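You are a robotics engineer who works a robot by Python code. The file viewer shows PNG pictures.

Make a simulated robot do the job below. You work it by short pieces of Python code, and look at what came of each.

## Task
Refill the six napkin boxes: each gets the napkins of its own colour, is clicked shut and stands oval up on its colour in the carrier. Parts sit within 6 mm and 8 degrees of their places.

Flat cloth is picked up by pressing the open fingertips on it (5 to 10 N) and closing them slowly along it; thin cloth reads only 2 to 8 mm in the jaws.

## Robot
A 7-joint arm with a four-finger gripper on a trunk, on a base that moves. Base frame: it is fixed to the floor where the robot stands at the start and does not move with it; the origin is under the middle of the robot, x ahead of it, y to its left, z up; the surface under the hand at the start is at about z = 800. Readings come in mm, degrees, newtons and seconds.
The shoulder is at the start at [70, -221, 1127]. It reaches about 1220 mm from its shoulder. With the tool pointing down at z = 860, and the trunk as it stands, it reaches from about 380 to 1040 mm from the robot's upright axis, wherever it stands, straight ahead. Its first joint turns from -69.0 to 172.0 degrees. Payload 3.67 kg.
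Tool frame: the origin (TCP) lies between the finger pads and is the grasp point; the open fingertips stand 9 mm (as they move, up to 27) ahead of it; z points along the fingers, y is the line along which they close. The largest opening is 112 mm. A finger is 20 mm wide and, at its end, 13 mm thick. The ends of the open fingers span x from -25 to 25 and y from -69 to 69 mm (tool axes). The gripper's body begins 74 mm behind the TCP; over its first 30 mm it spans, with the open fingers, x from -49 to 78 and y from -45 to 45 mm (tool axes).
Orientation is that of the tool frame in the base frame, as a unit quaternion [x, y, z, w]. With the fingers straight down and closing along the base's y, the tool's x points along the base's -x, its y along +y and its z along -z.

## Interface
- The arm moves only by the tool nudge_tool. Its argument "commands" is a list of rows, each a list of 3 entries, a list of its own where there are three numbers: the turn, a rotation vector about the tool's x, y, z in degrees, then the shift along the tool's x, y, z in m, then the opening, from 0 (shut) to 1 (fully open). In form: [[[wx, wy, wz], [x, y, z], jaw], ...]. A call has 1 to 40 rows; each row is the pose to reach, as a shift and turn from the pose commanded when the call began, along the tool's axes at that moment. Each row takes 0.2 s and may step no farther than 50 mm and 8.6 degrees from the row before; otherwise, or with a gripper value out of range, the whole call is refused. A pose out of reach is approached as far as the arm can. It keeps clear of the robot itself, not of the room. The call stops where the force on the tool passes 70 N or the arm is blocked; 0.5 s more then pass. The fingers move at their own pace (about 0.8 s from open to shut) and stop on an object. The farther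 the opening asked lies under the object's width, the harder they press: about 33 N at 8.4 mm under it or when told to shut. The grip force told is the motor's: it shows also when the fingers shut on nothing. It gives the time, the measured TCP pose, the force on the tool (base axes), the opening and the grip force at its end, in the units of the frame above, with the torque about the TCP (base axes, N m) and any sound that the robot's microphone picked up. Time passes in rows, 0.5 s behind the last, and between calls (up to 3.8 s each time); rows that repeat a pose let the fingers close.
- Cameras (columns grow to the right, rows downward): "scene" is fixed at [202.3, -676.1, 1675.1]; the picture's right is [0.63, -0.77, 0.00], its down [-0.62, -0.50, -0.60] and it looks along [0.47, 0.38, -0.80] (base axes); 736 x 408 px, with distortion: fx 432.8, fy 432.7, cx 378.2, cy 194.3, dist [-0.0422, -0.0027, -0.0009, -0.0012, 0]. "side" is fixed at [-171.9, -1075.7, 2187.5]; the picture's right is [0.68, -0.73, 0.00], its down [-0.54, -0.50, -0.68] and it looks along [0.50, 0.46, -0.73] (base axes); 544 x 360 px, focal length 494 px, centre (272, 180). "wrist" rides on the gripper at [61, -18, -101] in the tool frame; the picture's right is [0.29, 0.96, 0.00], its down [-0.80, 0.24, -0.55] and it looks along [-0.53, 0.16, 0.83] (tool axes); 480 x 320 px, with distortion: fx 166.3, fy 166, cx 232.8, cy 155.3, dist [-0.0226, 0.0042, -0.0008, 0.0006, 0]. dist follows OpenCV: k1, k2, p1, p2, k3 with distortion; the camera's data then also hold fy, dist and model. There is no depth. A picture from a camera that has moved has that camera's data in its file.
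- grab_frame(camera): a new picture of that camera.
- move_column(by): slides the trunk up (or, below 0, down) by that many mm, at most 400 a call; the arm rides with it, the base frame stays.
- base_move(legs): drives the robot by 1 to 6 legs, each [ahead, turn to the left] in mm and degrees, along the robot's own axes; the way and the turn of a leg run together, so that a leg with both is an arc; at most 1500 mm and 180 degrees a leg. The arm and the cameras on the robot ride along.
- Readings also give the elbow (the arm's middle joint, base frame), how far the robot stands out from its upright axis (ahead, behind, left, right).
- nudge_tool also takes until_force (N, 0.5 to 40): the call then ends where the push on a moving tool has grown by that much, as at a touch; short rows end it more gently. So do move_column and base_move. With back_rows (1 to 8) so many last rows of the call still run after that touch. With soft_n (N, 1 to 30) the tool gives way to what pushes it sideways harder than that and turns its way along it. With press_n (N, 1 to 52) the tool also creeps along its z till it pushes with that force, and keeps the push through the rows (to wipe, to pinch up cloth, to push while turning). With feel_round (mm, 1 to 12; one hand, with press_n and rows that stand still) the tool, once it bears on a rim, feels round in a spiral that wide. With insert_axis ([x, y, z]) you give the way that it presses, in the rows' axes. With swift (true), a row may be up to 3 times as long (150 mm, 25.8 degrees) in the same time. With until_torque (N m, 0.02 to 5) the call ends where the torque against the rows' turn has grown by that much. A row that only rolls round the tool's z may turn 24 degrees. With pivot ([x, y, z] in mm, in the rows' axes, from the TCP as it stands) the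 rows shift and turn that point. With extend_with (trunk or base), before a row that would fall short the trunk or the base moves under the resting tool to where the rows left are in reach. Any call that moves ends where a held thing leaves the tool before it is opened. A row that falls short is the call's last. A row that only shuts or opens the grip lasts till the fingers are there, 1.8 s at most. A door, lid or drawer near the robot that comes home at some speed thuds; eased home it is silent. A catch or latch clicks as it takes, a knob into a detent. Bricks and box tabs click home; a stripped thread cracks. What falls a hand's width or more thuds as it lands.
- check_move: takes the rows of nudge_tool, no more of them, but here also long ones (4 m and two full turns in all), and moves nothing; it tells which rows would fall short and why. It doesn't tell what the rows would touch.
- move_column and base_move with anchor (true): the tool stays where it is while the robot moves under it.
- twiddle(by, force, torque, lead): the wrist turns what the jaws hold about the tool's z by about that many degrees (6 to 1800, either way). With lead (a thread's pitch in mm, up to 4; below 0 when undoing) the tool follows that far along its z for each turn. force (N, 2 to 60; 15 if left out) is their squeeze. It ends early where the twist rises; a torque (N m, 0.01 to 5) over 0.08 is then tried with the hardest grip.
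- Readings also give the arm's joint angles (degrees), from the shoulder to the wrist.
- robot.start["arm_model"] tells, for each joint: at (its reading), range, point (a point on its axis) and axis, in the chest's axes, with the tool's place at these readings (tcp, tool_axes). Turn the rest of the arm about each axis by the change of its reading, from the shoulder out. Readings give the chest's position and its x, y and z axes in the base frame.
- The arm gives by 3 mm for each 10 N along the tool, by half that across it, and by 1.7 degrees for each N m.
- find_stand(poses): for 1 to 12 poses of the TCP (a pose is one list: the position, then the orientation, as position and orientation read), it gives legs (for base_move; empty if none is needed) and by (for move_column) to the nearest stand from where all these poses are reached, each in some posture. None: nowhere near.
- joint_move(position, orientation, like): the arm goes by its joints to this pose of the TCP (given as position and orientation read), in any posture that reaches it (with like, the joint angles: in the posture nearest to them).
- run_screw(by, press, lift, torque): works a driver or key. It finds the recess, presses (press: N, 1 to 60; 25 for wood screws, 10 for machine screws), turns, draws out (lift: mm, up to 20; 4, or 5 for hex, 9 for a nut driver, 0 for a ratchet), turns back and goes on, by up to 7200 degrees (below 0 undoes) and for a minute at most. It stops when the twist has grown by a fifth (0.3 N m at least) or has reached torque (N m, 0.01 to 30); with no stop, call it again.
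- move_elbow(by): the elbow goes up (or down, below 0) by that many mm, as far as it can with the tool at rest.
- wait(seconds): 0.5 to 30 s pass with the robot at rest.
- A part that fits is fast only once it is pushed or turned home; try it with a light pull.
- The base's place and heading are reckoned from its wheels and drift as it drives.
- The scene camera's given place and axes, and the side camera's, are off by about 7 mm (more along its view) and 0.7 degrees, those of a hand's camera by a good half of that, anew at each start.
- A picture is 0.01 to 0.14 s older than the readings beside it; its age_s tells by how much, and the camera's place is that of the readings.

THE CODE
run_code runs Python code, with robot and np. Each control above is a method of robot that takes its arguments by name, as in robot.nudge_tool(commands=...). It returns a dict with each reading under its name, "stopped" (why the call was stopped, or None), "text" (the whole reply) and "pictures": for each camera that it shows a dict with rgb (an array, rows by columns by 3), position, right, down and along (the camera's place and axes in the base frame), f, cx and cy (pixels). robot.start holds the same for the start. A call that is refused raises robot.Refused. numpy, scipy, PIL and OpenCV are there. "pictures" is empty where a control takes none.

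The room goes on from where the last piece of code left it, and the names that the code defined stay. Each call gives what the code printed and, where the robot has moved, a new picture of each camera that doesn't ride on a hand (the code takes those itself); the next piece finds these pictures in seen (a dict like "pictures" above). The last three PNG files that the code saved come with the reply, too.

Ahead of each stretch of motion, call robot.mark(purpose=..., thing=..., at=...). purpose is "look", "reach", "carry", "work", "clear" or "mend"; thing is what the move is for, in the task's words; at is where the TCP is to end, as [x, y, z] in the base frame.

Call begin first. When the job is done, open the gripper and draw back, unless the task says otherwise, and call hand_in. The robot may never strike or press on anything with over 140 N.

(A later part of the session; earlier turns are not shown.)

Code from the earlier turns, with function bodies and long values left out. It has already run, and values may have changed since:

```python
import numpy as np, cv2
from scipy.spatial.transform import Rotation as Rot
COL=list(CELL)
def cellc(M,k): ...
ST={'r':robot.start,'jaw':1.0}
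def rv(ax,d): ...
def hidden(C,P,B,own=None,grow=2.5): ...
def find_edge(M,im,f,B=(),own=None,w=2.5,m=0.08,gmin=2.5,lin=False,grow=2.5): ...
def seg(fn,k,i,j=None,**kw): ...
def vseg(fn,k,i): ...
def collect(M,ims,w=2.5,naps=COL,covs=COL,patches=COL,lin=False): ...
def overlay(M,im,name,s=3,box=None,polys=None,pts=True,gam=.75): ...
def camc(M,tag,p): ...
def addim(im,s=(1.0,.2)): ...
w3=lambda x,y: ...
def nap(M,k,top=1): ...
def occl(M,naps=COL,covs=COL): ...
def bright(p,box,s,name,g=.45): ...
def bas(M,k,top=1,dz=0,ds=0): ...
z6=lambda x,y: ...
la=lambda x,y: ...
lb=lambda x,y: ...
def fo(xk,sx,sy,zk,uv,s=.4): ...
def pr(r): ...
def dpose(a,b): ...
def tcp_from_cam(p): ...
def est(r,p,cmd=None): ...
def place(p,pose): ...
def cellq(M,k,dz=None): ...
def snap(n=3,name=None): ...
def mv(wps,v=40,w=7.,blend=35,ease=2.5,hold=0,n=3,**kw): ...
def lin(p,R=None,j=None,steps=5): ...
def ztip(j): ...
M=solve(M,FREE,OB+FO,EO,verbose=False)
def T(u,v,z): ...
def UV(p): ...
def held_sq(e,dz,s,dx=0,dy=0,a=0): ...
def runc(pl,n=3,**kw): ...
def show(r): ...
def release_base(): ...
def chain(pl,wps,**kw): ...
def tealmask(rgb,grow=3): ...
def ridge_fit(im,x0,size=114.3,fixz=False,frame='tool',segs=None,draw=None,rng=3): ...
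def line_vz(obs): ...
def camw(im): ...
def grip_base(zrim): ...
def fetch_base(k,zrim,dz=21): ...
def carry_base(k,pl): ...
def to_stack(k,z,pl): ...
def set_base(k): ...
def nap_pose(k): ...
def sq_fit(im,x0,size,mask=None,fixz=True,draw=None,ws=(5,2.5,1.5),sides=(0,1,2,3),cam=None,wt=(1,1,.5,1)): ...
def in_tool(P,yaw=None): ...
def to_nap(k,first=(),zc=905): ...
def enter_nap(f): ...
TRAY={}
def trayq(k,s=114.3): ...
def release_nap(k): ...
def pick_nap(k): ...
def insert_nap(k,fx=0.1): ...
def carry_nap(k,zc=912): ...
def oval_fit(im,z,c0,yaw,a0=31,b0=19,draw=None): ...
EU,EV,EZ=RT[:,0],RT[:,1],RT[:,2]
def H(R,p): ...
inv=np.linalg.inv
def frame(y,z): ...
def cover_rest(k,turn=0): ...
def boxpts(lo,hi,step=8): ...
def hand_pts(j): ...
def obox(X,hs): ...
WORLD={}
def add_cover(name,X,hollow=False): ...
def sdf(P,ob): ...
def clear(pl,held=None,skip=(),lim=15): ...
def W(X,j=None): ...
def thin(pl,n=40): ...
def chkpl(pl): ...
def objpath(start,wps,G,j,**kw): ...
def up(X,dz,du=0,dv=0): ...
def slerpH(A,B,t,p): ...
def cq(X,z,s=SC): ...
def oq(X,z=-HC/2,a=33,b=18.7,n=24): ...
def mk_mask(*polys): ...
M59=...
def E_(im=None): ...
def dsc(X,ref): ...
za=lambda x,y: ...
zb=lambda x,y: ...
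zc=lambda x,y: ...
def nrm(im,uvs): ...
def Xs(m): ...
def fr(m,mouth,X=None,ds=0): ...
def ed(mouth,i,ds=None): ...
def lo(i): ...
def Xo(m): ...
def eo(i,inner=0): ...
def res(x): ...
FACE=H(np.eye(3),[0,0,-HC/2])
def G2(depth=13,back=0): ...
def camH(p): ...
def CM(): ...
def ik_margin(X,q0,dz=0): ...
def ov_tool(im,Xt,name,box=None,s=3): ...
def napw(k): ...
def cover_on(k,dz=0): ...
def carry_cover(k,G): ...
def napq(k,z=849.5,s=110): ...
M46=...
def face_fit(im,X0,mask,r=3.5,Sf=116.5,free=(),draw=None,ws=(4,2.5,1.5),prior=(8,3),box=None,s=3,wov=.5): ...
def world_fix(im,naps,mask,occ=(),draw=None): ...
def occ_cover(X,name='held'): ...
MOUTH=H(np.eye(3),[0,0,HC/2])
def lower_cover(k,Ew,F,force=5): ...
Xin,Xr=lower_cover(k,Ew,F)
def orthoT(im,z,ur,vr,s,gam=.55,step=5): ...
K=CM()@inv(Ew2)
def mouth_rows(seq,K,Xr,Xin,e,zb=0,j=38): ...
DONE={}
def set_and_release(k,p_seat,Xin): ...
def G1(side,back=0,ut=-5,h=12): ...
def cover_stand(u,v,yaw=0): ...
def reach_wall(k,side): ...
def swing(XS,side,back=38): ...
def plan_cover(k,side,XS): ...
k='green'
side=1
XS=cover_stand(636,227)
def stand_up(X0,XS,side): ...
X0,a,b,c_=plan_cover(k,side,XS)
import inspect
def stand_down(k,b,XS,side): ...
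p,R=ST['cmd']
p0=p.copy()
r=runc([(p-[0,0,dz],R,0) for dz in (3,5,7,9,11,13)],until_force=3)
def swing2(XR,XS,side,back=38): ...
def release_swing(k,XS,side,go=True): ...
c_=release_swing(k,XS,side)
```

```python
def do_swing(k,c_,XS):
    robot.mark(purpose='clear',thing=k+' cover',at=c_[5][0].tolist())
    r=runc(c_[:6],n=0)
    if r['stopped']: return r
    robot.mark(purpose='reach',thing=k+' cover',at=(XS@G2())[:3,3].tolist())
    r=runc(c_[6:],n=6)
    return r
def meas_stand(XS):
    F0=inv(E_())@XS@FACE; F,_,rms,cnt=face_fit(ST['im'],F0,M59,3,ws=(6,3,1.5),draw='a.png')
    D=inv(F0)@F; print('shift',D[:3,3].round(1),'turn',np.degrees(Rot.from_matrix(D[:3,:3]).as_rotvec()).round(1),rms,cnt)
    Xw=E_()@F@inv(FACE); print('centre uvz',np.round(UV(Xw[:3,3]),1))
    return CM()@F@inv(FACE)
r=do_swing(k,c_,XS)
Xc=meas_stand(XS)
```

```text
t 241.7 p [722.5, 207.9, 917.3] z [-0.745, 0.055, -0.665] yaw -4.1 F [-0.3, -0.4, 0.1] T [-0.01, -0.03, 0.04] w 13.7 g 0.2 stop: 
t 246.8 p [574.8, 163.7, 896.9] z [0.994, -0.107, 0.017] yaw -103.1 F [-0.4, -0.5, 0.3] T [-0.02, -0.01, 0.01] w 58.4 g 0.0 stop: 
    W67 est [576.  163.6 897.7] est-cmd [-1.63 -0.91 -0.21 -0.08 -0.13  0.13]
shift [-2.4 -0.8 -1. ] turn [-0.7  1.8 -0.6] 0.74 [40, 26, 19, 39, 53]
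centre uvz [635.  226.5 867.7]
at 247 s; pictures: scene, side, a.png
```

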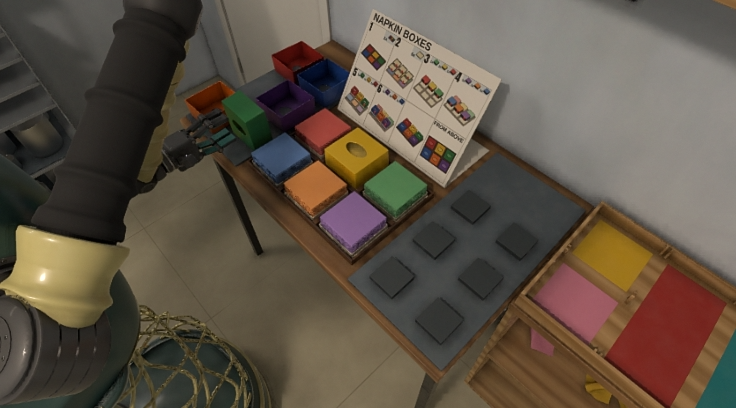

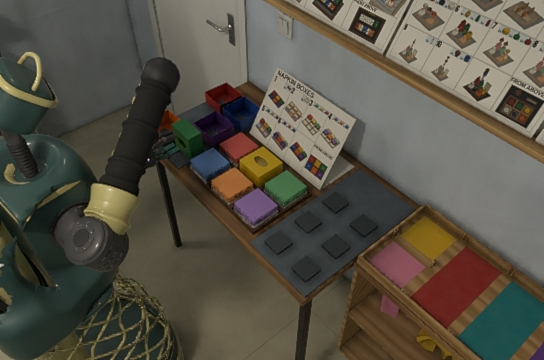

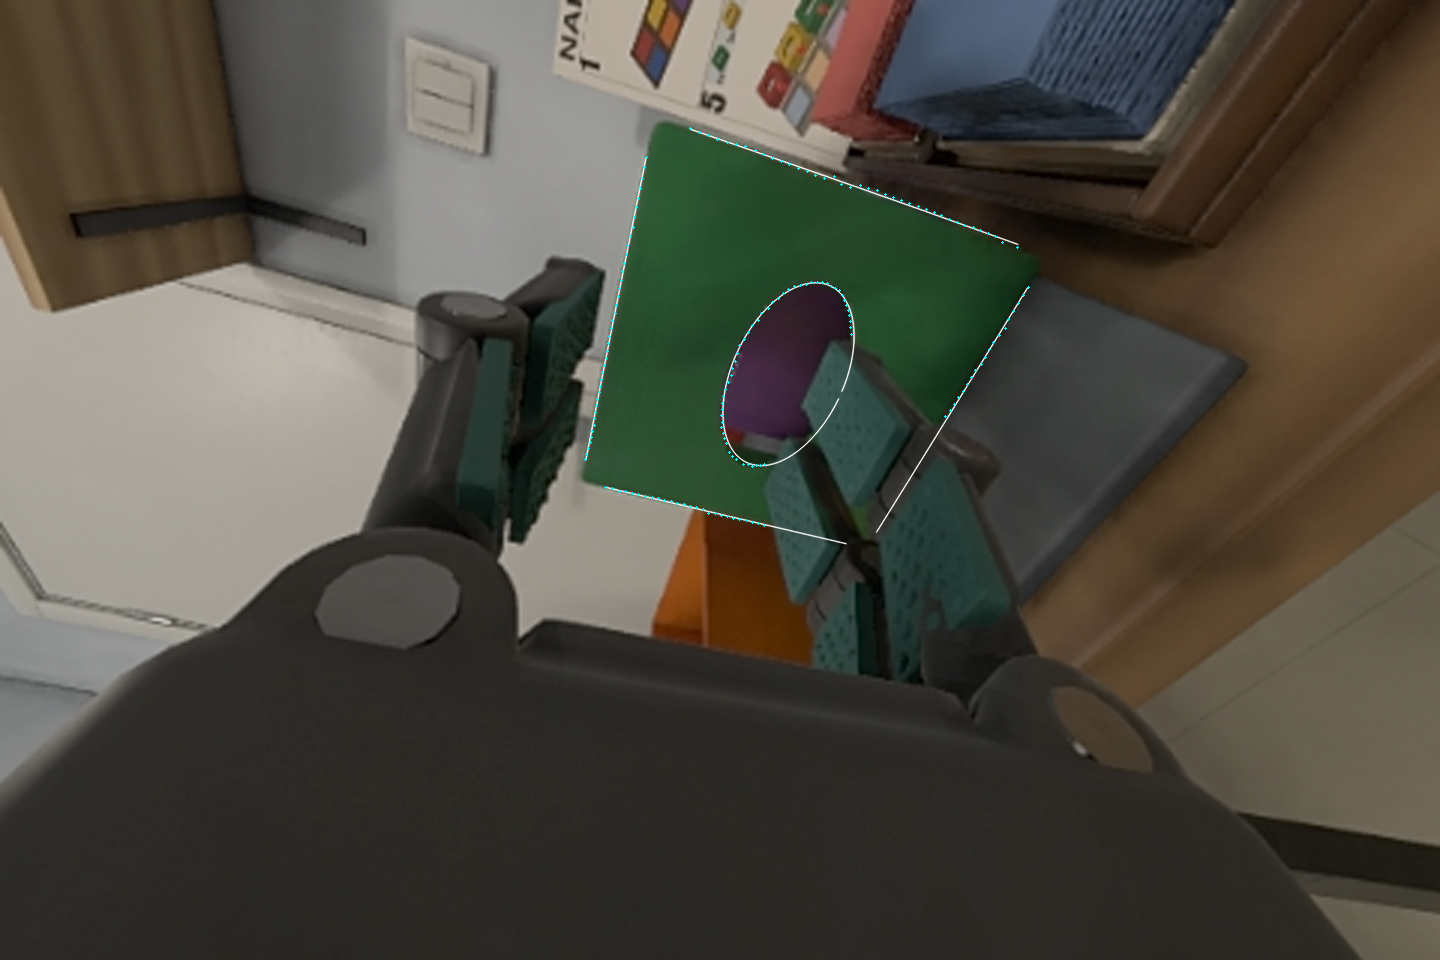

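```python
def approach(Xc):
    C0=CM(); pl=[W(slerpH(C0,Xc@G2(),t,(Xc@G2(back=b_))[:3,3]),57.7) for b_,t in ((34,.05),(27,.25),(21,.5),(16,.75),(12,.9),(8,1))]
    pl+=[W(Xc@G2(back=b_),j) for b_,j in ((4,57.7),(1.8,54),(.8,49),(.5,44),(.5,38),(.5,38))]
    return pl
def temper(Xc,XS,f=.5):
    Fm=Xc@FACE; Fn=CM()@inv(E_())@XS@FACE
    return slerpH(Fn,Fm,f,Fm[:3,3])@inv(FACE)
Xc2=temper(Xc,XS,.6)
pl=approach(Xc2); t=chkpl(pl); print(t)
if 'every row' in t:
    r=runc(pl,n=3); print(r['gripper_width'],r['grip_force'],r['force'])
    Fn=inv(G2())@FACE; F,_,rms,cnt=face_fit(ST['im'],Fn,M46,3,draw='a.png'); D=inv(Fn)@F; print('shift',D[:3,3].round(1),'turn',np.degrees(Rot.from_matrix(D[:3,:3]).as_rotvec()).round(1),rms,cnt)
```

```text
every row is in reach
t 249.7 p [614.3, 158.8, 902.5] z [0.994, -0.102, 0.046] yaw -100.4 F [-0.5, -0.9, 1.5] T [0.04, -0.09, 0.02] w 46.1 g 31.5 stop: 
    {'mean force': [-0.36, -0.3, 0.62]}
    W68 est [615.4 159.  903.3] est-cmd [-0.54 -1.65  0.8   0.08 -0.25  0.25]
46.1 31.5 [-0.5, -0.9, 1.5]
shift [0.4 0.2 0.2] turn [ 0.2  0.1 -0.4] 0.85 [8, 20, 23, 40, 19]
at 250 s; pictures: scene, side, a.png
```

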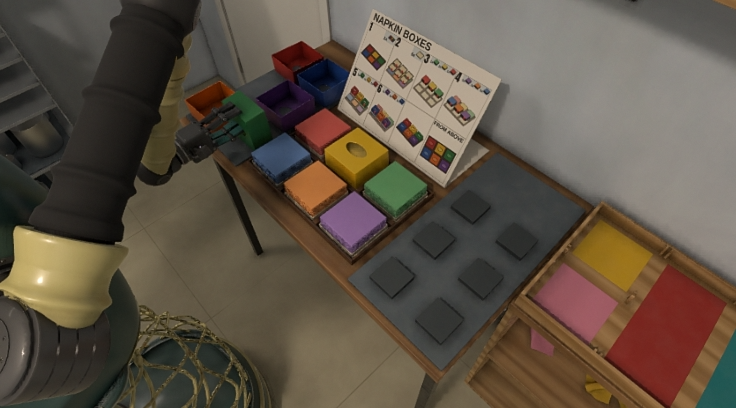

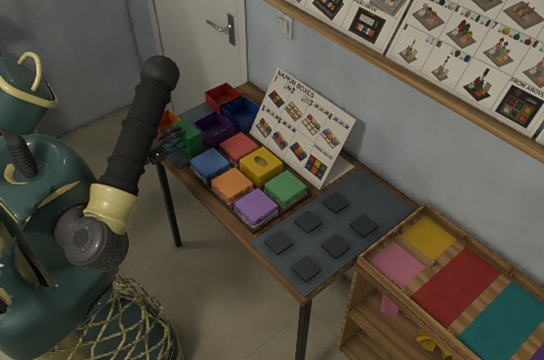

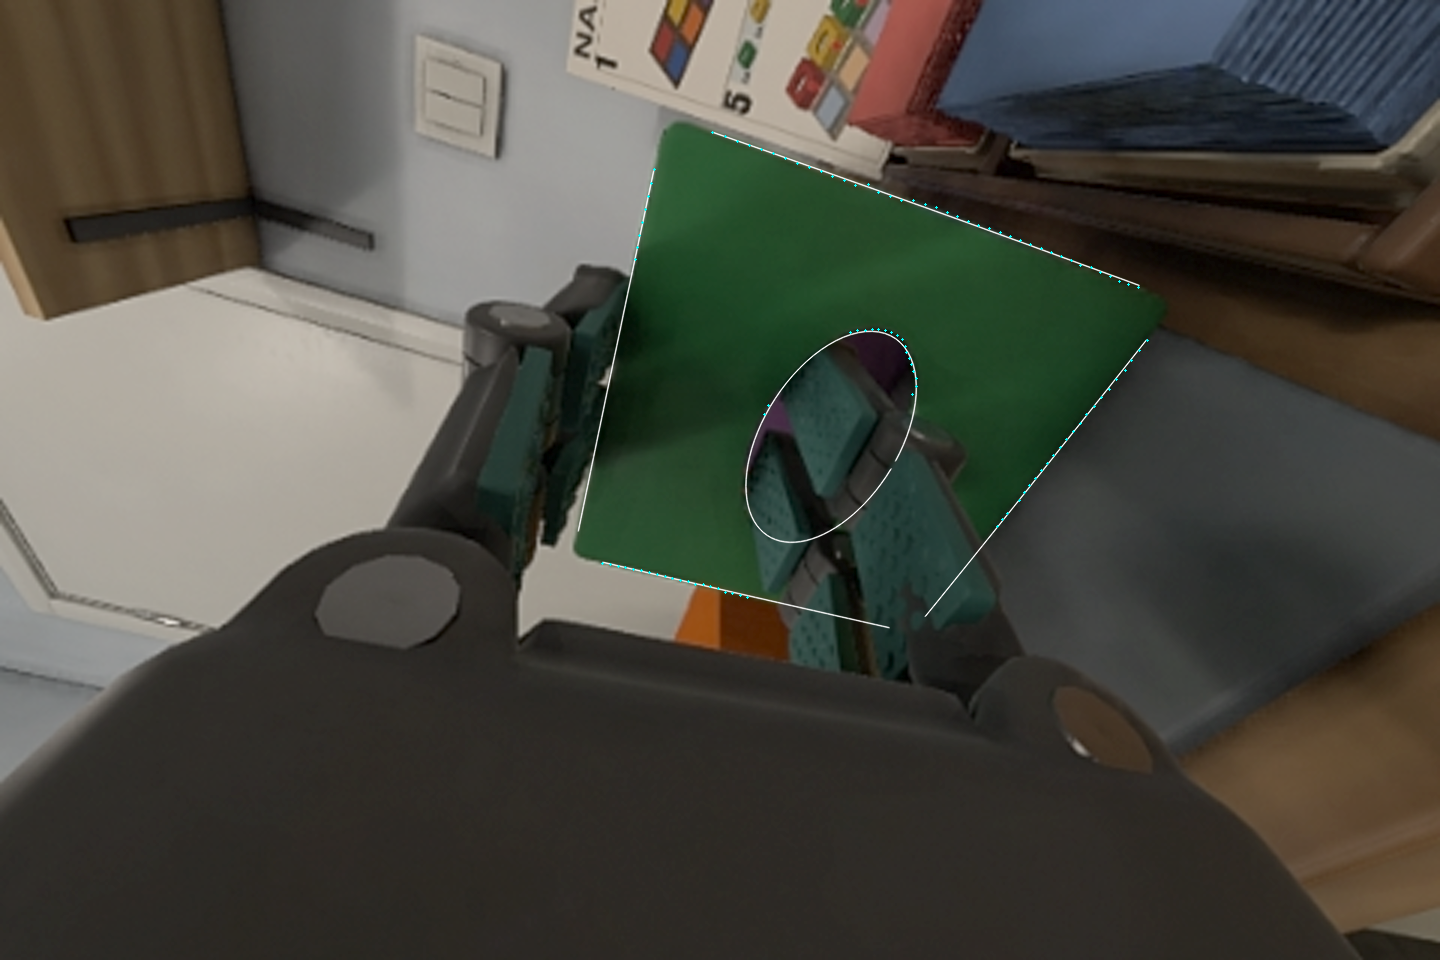

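```python
add_cover('c_'+k,None); d=carry_cover(k,G2())
cl=clear(d,inv(G2())); t=chkpl(d); print(len(d),cl,t)
print(list(WORLD))
```

```text
22 {('cover', 'table'): (11.3, 0.0), ('cover', 'carrier'): (10.9, 0.0), ('cover', 'box_green'): (12.5, 21.0)} every row is in reach
['c_red', 'box_red', 'box_yellow', 'box_green', 'c_blue', 'box_blue', 'c_orange', 'box_orange', 'c_purple', 'box_purple', 'table', 'carrier', 'wall', 'card']
at 250 s; pictures: scene, side
```

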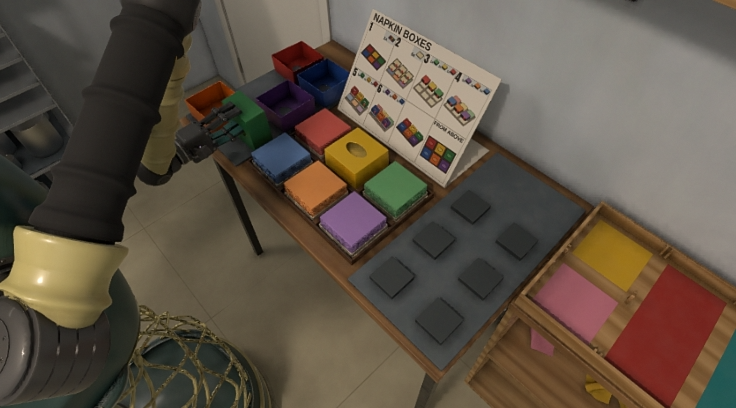

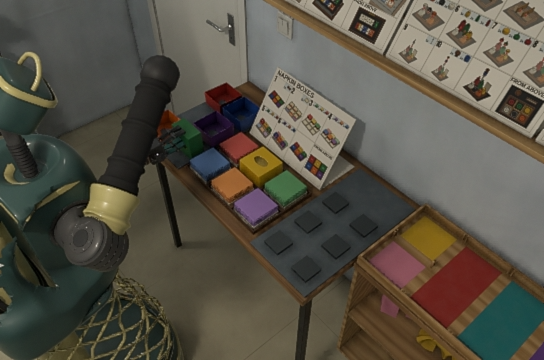

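```python
def hover_meas(k):
    im=ST['im']; Fn=inv(G2())@FACE; F,_,rms,cnt=face_fit(im,Fn,M46,3,draw='a.png'); D=inv(Fn)@F
    print('in hand shift',D[:3,3].round(1),'turn',np.degrees(Rot.from_matrix(D[:3,:3]).as_rotvec()).round(1),rms,cnt)
    naps=[c for c in COL if c not in DONE and c!=k]
    Ew=E_()
    if naps:
        try:
            Ew=world_fix(im,naps,M46,[occ_cover(E_()@inv(G2()))]+[occ_cover(DONE[c],c) for c in DONE],draw='b.png')
        except Exception as ex: print('fix failed',ex)
    print('world fix',(Ew[:3,3]-E_()[:3,3]).round(1),np.degrees(Rot.from_matrix(Ew[:3,:3]@E_()[:3,:3].T).as_rotvec()).round(2))
    return F,Ew
robot.mark(purpose='carry',thing=k+' cover',at=(cover_on(k,0)@G2())[:3,3].tolist())
r=runc(d,n=8)
F,Ew=hover_meas(k)
```

```text
t 255.1 p [786.3, -281.4, 933.1] z [0.032, -0.003, -0.999] yaw 83.8 F [0.2, 0.2, -1.4] T [-0.04, -0.05, 0.03] w 46.1 g 30.9 stop: 
    W69 est [ 787.1 -282.4  932.5] est-cmd [-0.17  0.35  0.29  0.08 -0.13  0.15]
in hand shift [ 0.2 -0.6 -0.6] turn [ 0.8 -0.9 -0.5] 0.77 [8, 20, 24, 39, 21]
world fix [ 0.7 -1.7 -0.8] [-0.   -0.04  0.06]
at 255 s; pictures: scene, side, a.png, b.png
```

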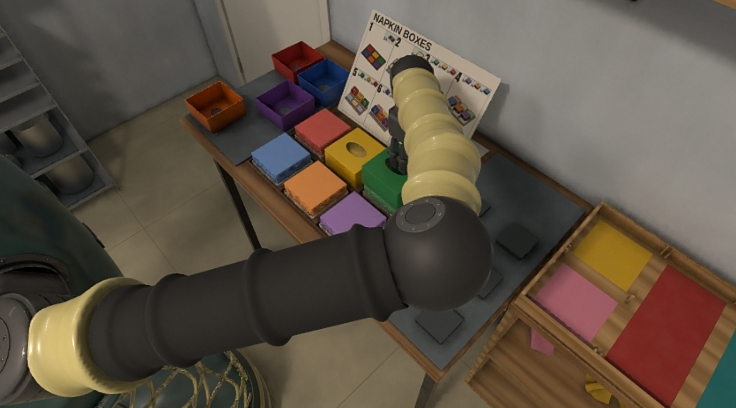

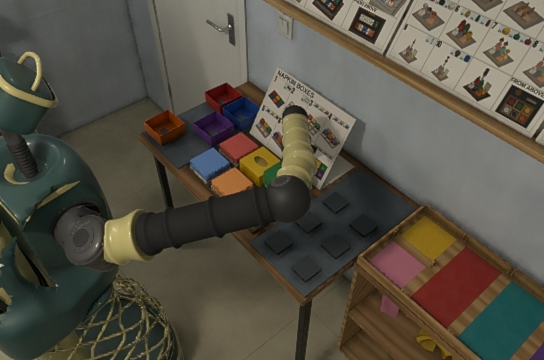

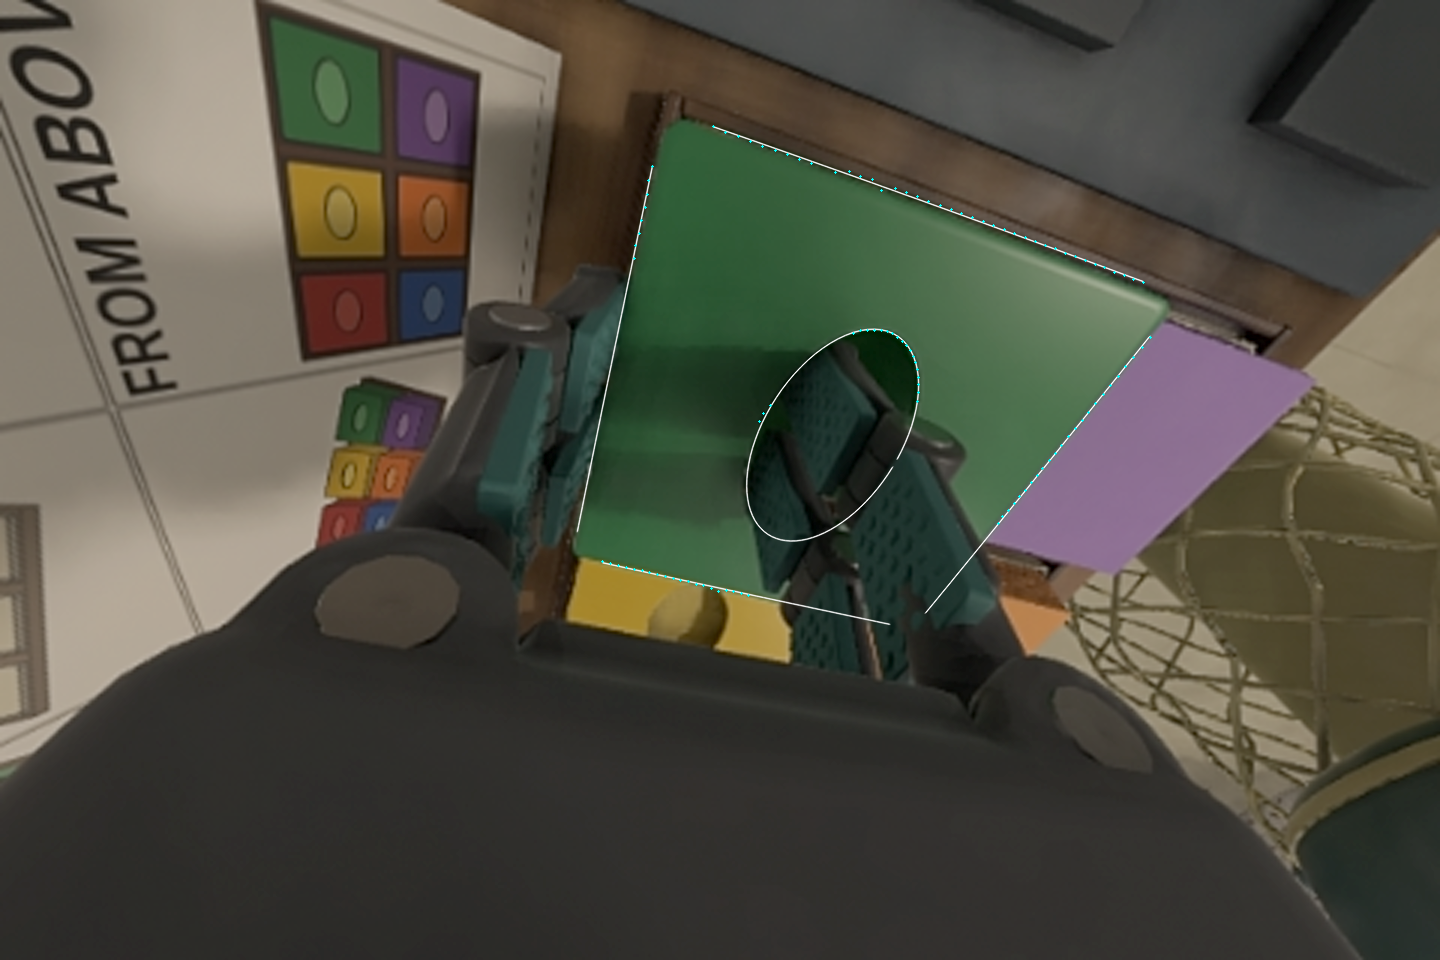

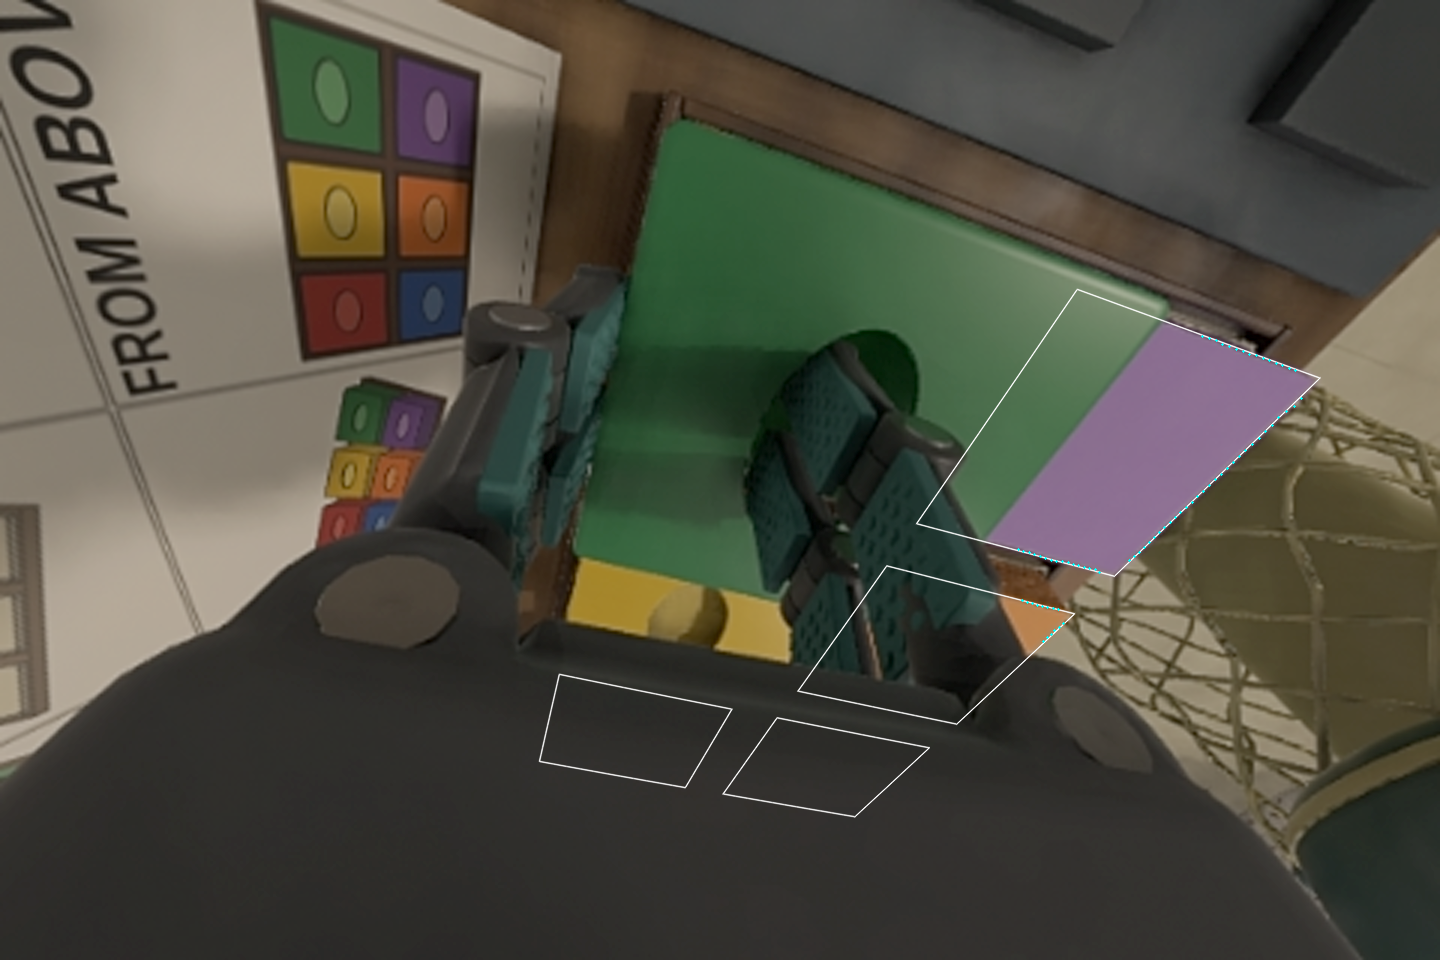

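```python
import types
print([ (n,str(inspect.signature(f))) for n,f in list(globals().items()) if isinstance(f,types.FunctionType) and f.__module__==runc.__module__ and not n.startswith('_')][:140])
Dy=inv(inv(G2())@MOUTH)@Xin; print('yellow mouth',Dy[:3,3].round(2),np.degrees(Rot.from_matrix(Dy[:3,:3]).as_rotvec()).round(2))
print({k_:round(float(v),2) for k_,v in M.items() if not k_.startswith('W') and not any(c in k_ for c in COL)})
for c in COL: print(c,(napw(c)[:2]-cellc(M,c)[:2]).round(2),napw(c)[2].round(2),(TRAY[c][:2]-cellc(M,c)[:2]).round(2),TRAY[c][3].round(2))
```

```text
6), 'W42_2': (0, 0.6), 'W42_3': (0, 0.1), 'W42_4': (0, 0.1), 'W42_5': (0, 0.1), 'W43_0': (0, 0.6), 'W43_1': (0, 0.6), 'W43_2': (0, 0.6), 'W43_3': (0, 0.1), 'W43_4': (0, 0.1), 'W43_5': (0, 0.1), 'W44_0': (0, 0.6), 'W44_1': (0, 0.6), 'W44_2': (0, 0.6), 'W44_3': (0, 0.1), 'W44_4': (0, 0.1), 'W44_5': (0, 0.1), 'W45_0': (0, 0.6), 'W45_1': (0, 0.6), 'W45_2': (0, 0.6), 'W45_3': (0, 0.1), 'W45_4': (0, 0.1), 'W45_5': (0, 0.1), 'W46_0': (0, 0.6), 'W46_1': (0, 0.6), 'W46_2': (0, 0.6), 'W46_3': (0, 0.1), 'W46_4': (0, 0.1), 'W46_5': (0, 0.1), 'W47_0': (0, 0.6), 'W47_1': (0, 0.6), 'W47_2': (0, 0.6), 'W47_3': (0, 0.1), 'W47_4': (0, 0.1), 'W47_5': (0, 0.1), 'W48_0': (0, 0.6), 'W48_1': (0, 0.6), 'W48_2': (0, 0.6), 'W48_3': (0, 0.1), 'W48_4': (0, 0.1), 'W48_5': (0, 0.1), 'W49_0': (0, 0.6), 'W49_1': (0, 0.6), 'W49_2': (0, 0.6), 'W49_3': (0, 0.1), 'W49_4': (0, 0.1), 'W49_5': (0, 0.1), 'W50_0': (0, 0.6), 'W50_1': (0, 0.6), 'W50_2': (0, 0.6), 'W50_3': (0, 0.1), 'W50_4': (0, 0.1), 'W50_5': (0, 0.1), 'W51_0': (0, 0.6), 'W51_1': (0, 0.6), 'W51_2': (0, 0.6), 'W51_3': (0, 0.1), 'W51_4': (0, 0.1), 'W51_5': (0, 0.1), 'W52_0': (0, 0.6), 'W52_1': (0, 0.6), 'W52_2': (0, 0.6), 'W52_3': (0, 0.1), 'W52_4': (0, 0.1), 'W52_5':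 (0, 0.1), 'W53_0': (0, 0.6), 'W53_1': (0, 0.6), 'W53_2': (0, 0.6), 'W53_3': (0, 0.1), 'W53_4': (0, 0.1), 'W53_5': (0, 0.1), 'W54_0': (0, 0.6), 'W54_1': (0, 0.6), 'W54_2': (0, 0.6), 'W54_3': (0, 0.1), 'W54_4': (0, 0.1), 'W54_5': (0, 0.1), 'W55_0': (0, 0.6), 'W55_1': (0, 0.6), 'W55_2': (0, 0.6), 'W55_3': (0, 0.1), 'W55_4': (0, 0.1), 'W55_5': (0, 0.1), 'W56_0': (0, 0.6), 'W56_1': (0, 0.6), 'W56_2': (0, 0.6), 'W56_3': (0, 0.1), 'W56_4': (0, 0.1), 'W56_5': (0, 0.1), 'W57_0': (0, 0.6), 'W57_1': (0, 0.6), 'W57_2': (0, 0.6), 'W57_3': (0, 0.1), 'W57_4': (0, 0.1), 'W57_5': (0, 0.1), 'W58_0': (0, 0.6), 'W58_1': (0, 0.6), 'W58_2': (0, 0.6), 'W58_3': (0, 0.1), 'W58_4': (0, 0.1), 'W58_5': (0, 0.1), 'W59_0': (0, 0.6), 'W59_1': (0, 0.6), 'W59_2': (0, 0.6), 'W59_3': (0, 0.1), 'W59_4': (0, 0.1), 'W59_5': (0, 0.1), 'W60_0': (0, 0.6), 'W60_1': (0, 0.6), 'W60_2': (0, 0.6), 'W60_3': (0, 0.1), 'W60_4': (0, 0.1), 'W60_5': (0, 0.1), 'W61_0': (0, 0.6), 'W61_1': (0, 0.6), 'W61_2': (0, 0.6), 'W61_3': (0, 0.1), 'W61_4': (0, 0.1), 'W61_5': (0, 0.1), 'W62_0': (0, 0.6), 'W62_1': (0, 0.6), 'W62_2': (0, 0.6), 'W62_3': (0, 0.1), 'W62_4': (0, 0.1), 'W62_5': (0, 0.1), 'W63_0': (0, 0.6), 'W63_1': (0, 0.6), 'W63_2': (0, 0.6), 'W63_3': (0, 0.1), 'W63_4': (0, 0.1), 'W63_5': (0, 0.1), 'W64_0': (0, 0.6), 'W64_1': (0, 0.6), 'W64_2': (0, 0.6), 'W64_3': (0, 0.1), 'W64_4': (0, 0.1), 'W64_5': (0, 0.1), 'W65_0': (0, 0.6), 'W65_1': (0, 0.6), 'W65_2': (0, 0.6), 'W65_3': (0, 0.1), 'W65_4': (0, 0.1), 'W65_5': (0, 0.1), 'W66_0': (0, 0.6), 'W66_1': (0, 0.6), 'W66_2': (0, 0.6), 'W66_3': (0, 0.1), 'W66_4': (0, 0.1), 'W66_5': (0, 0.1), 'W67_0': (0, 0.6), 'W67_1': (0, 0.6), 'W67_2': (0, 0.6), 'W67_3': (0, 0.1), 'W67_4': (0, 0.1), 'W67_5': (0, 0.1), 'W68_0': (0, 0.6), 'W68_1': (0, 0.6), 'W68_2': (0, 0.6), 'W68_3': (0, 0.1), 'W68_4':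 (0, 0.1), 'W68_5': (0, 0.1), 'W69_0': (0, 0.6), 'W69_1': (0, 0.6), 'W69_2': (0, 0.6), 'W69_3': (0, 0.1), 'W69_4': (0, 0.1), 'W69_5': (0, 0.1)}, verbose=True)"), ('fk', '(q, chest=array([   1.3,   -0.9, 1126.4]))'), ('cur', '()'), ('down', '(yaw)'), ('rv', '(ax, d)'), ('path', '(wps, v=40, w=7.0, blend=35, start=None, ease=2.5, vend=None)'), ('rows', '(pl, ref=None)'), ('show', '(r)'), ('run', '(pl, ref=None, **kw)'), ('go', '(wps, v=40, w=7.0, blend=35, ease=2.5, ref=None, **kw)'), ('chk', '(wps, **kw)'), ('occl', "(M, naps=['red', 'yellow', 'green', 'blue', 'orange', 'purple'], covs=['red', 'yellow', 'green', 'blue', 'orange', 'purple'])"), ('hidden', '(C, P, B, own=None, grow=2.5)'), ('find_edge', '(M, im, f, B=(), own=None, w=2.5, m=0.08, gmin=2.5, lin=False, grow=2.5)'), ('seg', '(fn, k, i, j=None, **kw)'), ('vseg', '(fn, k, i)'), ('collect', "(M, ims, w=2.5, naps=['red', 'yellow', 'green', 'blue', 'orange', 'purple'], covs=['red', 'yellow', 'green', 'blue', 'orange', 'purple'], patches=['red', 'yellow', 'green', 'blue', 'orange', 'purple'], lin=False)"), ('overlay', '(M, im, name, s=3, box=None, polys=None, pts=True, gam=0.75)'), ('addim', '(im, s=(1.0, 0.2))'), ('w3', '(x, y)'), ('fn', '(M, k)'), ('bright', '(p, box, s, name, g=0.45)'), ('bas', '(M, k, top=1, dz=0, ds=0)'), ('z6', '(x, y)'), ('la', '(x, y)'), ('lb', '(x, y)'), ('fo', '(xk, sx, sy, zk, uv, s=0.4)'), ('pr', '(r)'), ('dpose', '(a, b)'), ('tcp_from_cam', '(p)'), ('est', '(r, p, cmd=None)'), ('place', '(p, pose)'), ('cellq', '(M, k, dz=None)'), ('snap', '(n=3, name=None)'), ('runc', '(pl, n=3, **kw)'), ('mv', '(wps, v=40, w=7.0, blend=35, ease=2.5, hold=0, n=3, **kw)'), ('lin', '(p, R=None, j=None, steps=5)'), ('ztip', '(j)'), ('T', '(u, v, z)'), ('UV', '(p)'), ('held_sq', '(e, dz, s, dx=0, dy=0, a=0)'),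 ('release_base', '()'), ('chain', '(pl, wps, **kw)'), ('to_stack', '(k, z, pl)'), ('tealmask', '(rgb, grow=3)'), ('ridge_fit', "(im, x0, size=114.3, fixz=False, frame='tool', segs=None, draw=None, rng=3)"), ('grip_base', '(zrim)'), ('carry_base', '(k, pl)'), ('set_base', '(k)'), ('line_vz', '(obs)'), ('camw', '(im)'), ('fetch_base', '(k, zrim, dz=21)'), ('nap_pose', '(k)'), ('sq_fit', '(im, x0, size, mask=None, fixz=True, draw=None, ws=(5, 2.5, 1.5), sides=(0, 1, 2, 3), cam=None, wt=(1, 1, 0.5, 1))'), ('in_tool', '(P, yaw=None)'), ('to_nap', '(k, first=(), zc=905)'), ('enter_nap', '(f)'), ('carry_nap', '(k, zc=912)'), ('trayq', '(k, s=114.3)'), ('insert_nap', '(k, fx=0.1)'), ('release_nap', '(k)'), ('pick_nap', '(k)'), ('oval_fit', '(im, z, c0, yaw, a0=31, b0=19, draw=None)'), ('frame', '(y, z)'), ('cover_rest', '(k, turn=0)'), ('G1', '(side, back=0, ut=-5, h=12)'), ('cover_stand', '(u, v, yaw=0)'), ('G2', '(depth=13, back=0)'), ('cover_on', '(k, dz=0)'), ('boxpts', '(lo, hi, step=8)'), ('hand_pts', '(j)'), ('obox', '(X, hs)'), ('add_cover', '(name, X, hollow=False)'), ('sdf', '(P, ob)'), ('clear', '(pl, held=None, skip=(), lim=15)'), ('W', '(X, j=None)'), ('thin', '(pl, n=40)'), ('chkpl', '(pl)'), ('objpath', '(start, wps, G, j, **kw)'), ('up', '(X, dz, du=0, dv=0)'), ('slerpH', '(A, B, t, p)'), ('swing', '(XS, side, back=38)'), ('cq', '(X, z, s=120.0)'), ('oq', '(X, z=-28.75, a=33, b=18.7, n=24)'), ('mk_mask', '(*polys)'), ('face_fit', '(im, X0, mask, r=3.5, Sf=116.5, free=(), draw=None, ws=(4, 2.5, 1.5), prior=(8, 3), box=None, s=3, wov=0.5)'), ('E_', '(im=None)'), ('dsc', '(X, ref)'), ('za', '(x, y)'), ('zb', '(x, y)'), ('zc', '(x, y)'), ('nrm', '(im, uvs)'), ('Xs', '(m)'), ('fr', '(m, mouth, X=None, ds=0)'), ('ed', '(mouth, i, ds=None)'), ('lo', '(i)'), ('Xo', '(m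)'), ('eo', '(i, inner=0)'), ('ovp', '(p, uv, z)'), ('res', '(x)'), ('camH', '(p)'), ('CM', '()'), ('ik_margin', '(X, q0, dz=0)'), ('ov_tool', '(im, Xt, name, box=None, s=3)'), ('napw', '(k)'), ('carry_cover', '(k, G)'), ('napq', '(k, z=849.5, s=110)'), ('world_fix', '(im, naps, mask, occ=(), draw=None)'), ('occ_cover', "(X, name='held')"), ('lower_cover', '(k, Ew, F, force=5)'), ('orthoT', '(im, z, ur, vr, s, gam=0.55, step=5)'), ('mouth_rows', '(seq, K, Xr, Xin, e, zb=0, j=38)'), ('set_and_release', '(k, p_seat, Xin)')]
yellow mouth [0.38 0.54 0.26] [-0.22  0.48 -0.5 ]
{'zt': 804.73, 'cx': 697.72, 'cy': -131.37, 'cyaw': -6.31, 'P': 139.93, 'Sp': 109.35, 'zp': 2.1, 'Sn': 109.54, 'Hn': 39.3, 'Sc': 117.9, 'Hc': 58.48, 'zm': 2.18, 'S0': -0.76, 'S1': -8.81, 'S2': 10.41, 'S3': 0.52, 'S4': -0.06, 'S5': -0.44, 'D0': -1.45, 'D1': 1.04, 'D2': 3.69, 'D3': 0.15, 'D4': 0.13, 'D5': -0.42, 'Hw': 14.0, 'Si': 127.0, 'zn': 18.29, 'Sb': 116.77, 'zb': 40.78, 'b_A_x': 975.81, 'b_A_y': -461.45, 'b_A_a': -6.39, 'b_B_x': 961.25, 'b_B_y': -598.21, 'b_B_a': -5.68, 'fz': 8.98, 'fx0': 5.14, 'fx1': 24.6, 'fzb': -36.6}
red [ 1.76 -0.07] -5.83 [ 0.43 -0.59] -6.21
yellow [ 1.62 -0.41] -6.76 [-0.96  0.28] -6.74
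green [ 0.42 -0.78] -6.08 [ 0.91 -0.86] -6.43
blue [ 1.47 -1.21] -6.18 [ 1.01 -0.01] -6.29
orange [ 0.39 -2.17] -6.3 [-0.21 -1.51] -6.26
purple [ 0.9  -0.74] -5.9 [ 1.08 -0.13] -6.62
at 255 s; pictures: none, as the robot has not moved
```

```python
overlay(M,'W69','a.png',6,(200,15,450,200),[cellq(M,c) for c in ('green','purple')]+[napq('purple'),trayq('purple')],pts=False,gam=.55)
```

```text
at 255 s; pictures: a.png
```

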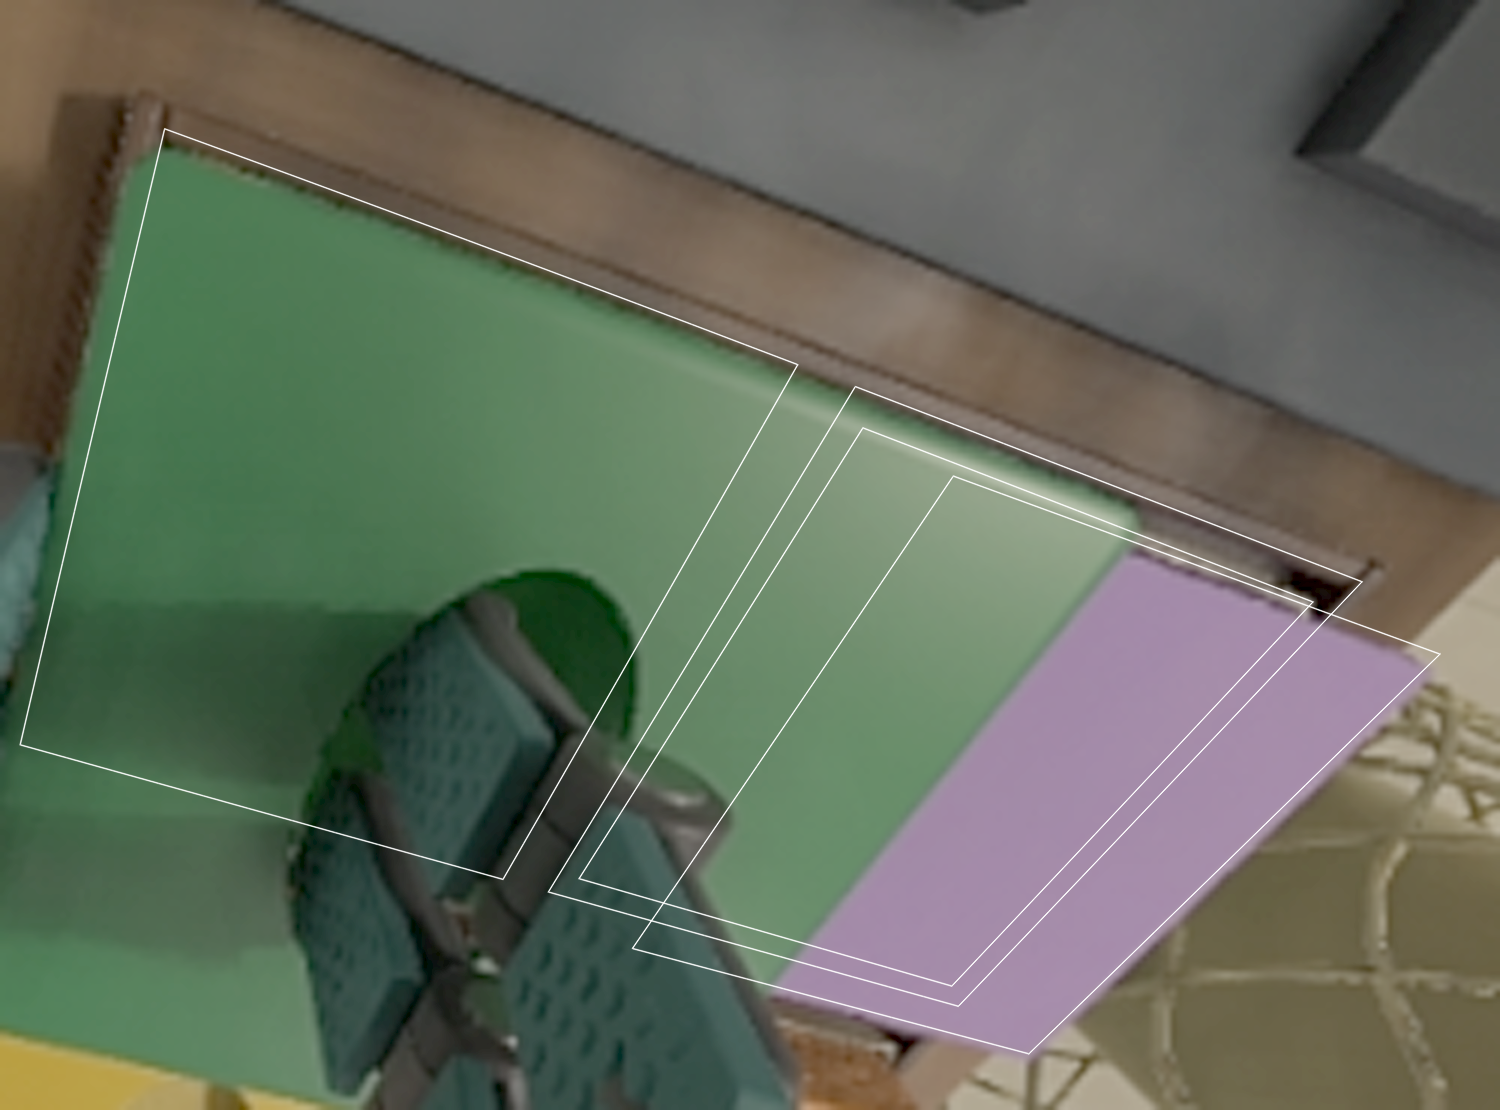

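```python
ZB=2.3
SEQ=[(0,-35,0),(0,-30,0),(0,-25,0),(.2,-20,.4),(.4,-15,1),(.6,-10,1.7),(.9,-6,2.1),(.9,-3,2.1),(.9,-2.1,2.1),(-.3,-1.9,2.1),(-.7,-1.3,2.1),(-.7,.6,1.6),(-.6,2.3,1),(-.4,4,.4),(-.2,6,0),(0,8,0),(0,10,0),(0,12,0),(0,14,0)]
def avgH(A,B,t=.5): return slerpH(A,B,t,A[:3,3]*(1-t)+B[:3,3]*t)
def depth_now():
    D=inv(Xr)@inv(K)@CM()@Xin; return D[:3,3].round(1)+[0,0,ZB],np.degrees(Rot.from_matrix(D[:3,:3]).as_rotvec()).round(1)
F1,_,_,_=face_fit('W68',Fn,M46,3)
Fa=avgH(F1,F)
Xin=Fa@inv(FACE)@MOUTH; Xr=cover_on(k,819.6-808.5)@MOUTH; K=CM()@inv(Ew); e=np.array([1.,-1,0])
print('now',depth_now())
pl=mouth_rows(SEQ,K,Xr,Xin,e,ZB); print(chkpl(pl), (pl[0][0]-ST['cmd'][0]).round(1))
r=runc(pl,until_force=5,n=3); print(r.get('heard'),r['stopped'],depth_now())
```

```text
now (array([ -0.9,  -2. , -40.2]), array([ 0.4, -0.6, -0.7]))
every row is in reach [-0.2  1.1 -5.5]
t 259.7 p [786.7, -282.2, 880.8] z [0.019, 0.006, -1.0] yaw 83.1 F [0.0, -0.7, 0.6] T [-0.02, 0.0, 0.03] w 46.1 g 30.4 stop: stopped in row 19: the force on the tool changed by as much as was ask
    W70 est [ 787.8 -282.3  881.2] est-cmd [ 0.82 -0.58  0.6   0.15  0.25  0.06]
None stopped in row 19: the force on the tool changed by as much as was asked; the commanded pose now lies on the row's line, as far along as the tool got (array([ 0. ,  0. , 11.1]), array([ 0.,  0., -0.]))
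at 260 s; pictures: scene, side
```

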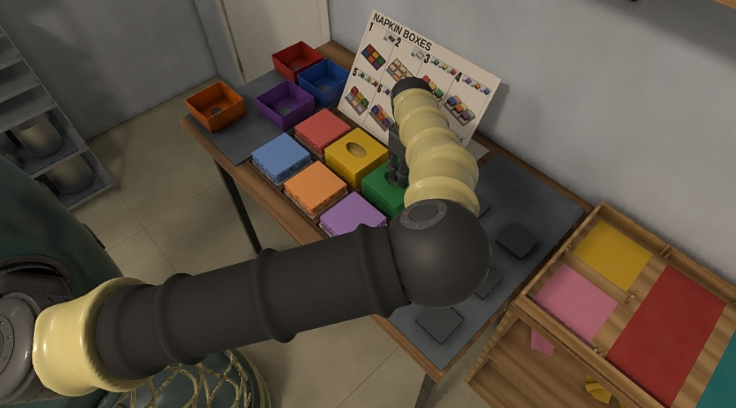

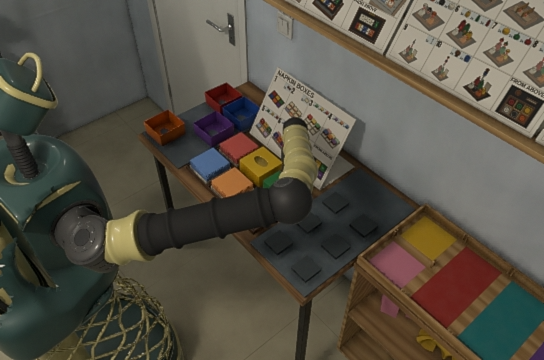

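```python
print(r['text']); print(r.keys())
```

```text
t: 259.7
position: [786.7, -282.2, 880.8]
orientation: [-0.663, 0.748, -0.004, 0.009]
force: [0.0, -0.7, 0.6]
wrist_torque: [-0.02, 0.0, 0.03]
gripper_width: 46.1
grip_force: 30.4
joint angles: [115.7, 44.7, 51.0, 97.4, -74.1, -67.4, -39.6]
elbow: [430.7, -570.1, 1269.7]
joints allow a turn about the tool's z of: [290.0, -130.0]
trunk travel left (down, up): [-569.0, 271.0]
robot x, y, heading: [0.7, 0.4, 0.2]
stands out: [847.0, 280.0, 300.0, 666.0]
chest position: [0.2, -1.2, 1120.6]
chest axes: [[1.0, 0.0, -0.0002], [0.0, 1.0, 0.0006], [0.0002, -0.0006, 1.0]]
stopped in row 19: the force on the tool changed by as much as was asked; the commanded pose now lies on the row's line, as far along as the tool got
dict_keys(['stopped', 'text', 't', 'position', 'orientation', 'force', 'wrist_torque', 'gripper_width', 'grip_force', 'joint angles', 'elbow', "joints allow a turn about the tool's z of", 'trunk travel left (down, up)', 'robot x, y, heading', 'stands out', 'chest position', 'chest axes', 'stopped in row 19', 'pictures'])
at 260 s; pictures: none, as the robot has not moved
```

```python
p,R=ST['cmd']; p_seat=p.copy()
robot.mark(purpose='work',thing=k+' box',at=(p-[0,0,3]).tolist())
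r=runc([(p-[0,0,dz],R,38) for dz in (1.5,3,4,4,4)],n=2); print(r.get('heard'),r.get('mean force'),r['position'])
```

```text
t 260.8 p [786.9, -282.0, 879.9] z [0.016, 0.003, -1.0] yaw 83.1 F [1.9, -1.4, 8.2] T [-0.13, 0.1, 0.02] w 46.1 g 31.0 stop: 
    {'mean force': [1.03, -1.45, 9.08]}
    W71 est [ 787.3 -282.4  879.6] est-cmd [ 0.33 -0.66  2.98 -0.11  0.37  0.1 ]
None [1.03, -1.45, 9.08] [786.9, -282.0, 879.9]
at 261 s; pictures: scene, side
```

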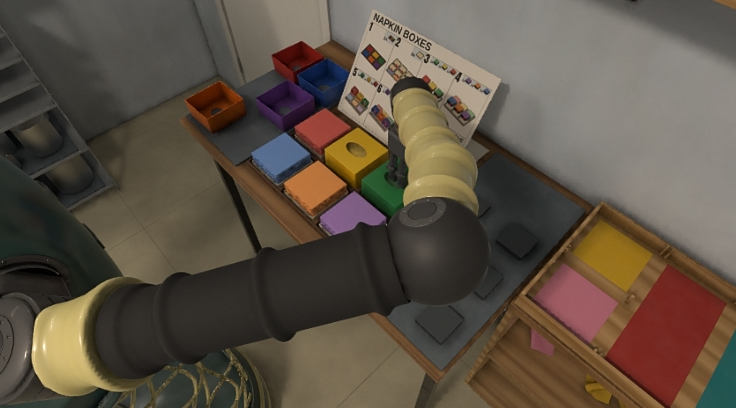

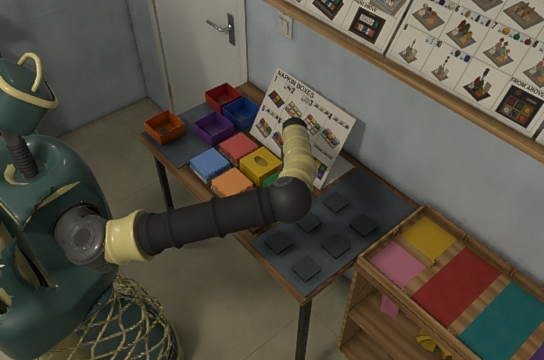

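```python
for im in ('W69','W70','W71'):
    F_,_,rms,cnt=face_fit(im,Fn,M46,3,draw='a.png'); D=inv(Fn)@F_
    Xw=E_(im)@F_
    print(im,'in hand shift',D[:3,3].round(1),'turn',np.degrees(Rot.from_matrix(D[:3,:3]).as_rotvec()).round(1),rms,cnt,'face',Xw[:3,3].round(1),Xw[:3,2].round(3))
print('yellow face',(DONE['yellow']@FACE)[:3,3].round(1),(DONE['yellow']@FACE)[:3,2].round(3))
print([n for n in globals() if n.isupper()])
```

```text
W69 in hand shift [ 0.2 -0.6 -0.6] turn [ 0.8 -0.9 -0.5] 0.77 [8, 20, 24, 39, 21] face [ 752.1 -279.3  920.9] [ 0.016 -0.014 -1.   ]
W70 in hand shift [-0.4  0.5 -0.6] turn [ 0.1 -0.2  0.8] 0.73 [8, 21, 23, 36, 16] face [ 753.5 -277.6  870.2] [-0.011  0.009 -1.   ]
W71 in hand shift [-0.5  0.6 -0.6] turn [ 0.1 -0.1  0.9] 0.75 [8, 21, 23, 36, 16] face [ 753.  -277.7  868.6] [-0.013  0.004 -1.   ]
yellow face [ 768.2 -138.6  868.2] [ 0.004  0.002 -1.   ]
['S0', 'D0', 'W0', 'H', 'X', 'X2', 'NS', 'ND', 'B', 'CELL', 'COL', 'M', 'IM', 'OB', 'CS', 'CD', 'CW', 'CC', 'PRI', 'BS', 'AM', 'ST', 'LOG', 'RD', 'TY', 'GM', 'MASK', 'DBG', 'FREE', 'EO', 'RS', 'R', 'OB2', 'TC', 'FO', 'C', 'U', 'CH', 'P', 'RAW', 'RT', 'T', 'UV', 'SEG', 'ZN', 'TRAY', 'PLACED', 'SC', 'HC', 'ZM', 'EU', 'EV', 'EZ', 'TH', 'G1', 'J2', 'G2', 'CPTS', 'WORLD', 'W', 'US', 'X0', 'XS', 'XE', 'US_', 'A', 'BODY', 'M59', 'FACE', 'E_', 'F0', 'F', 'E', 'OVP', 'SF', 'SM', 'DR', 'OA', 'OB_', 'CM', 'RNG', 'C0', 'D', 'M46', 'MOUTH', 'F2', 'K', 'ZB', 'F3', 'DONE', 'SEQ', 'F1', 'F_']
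at 261 s; pictures: a.png
```

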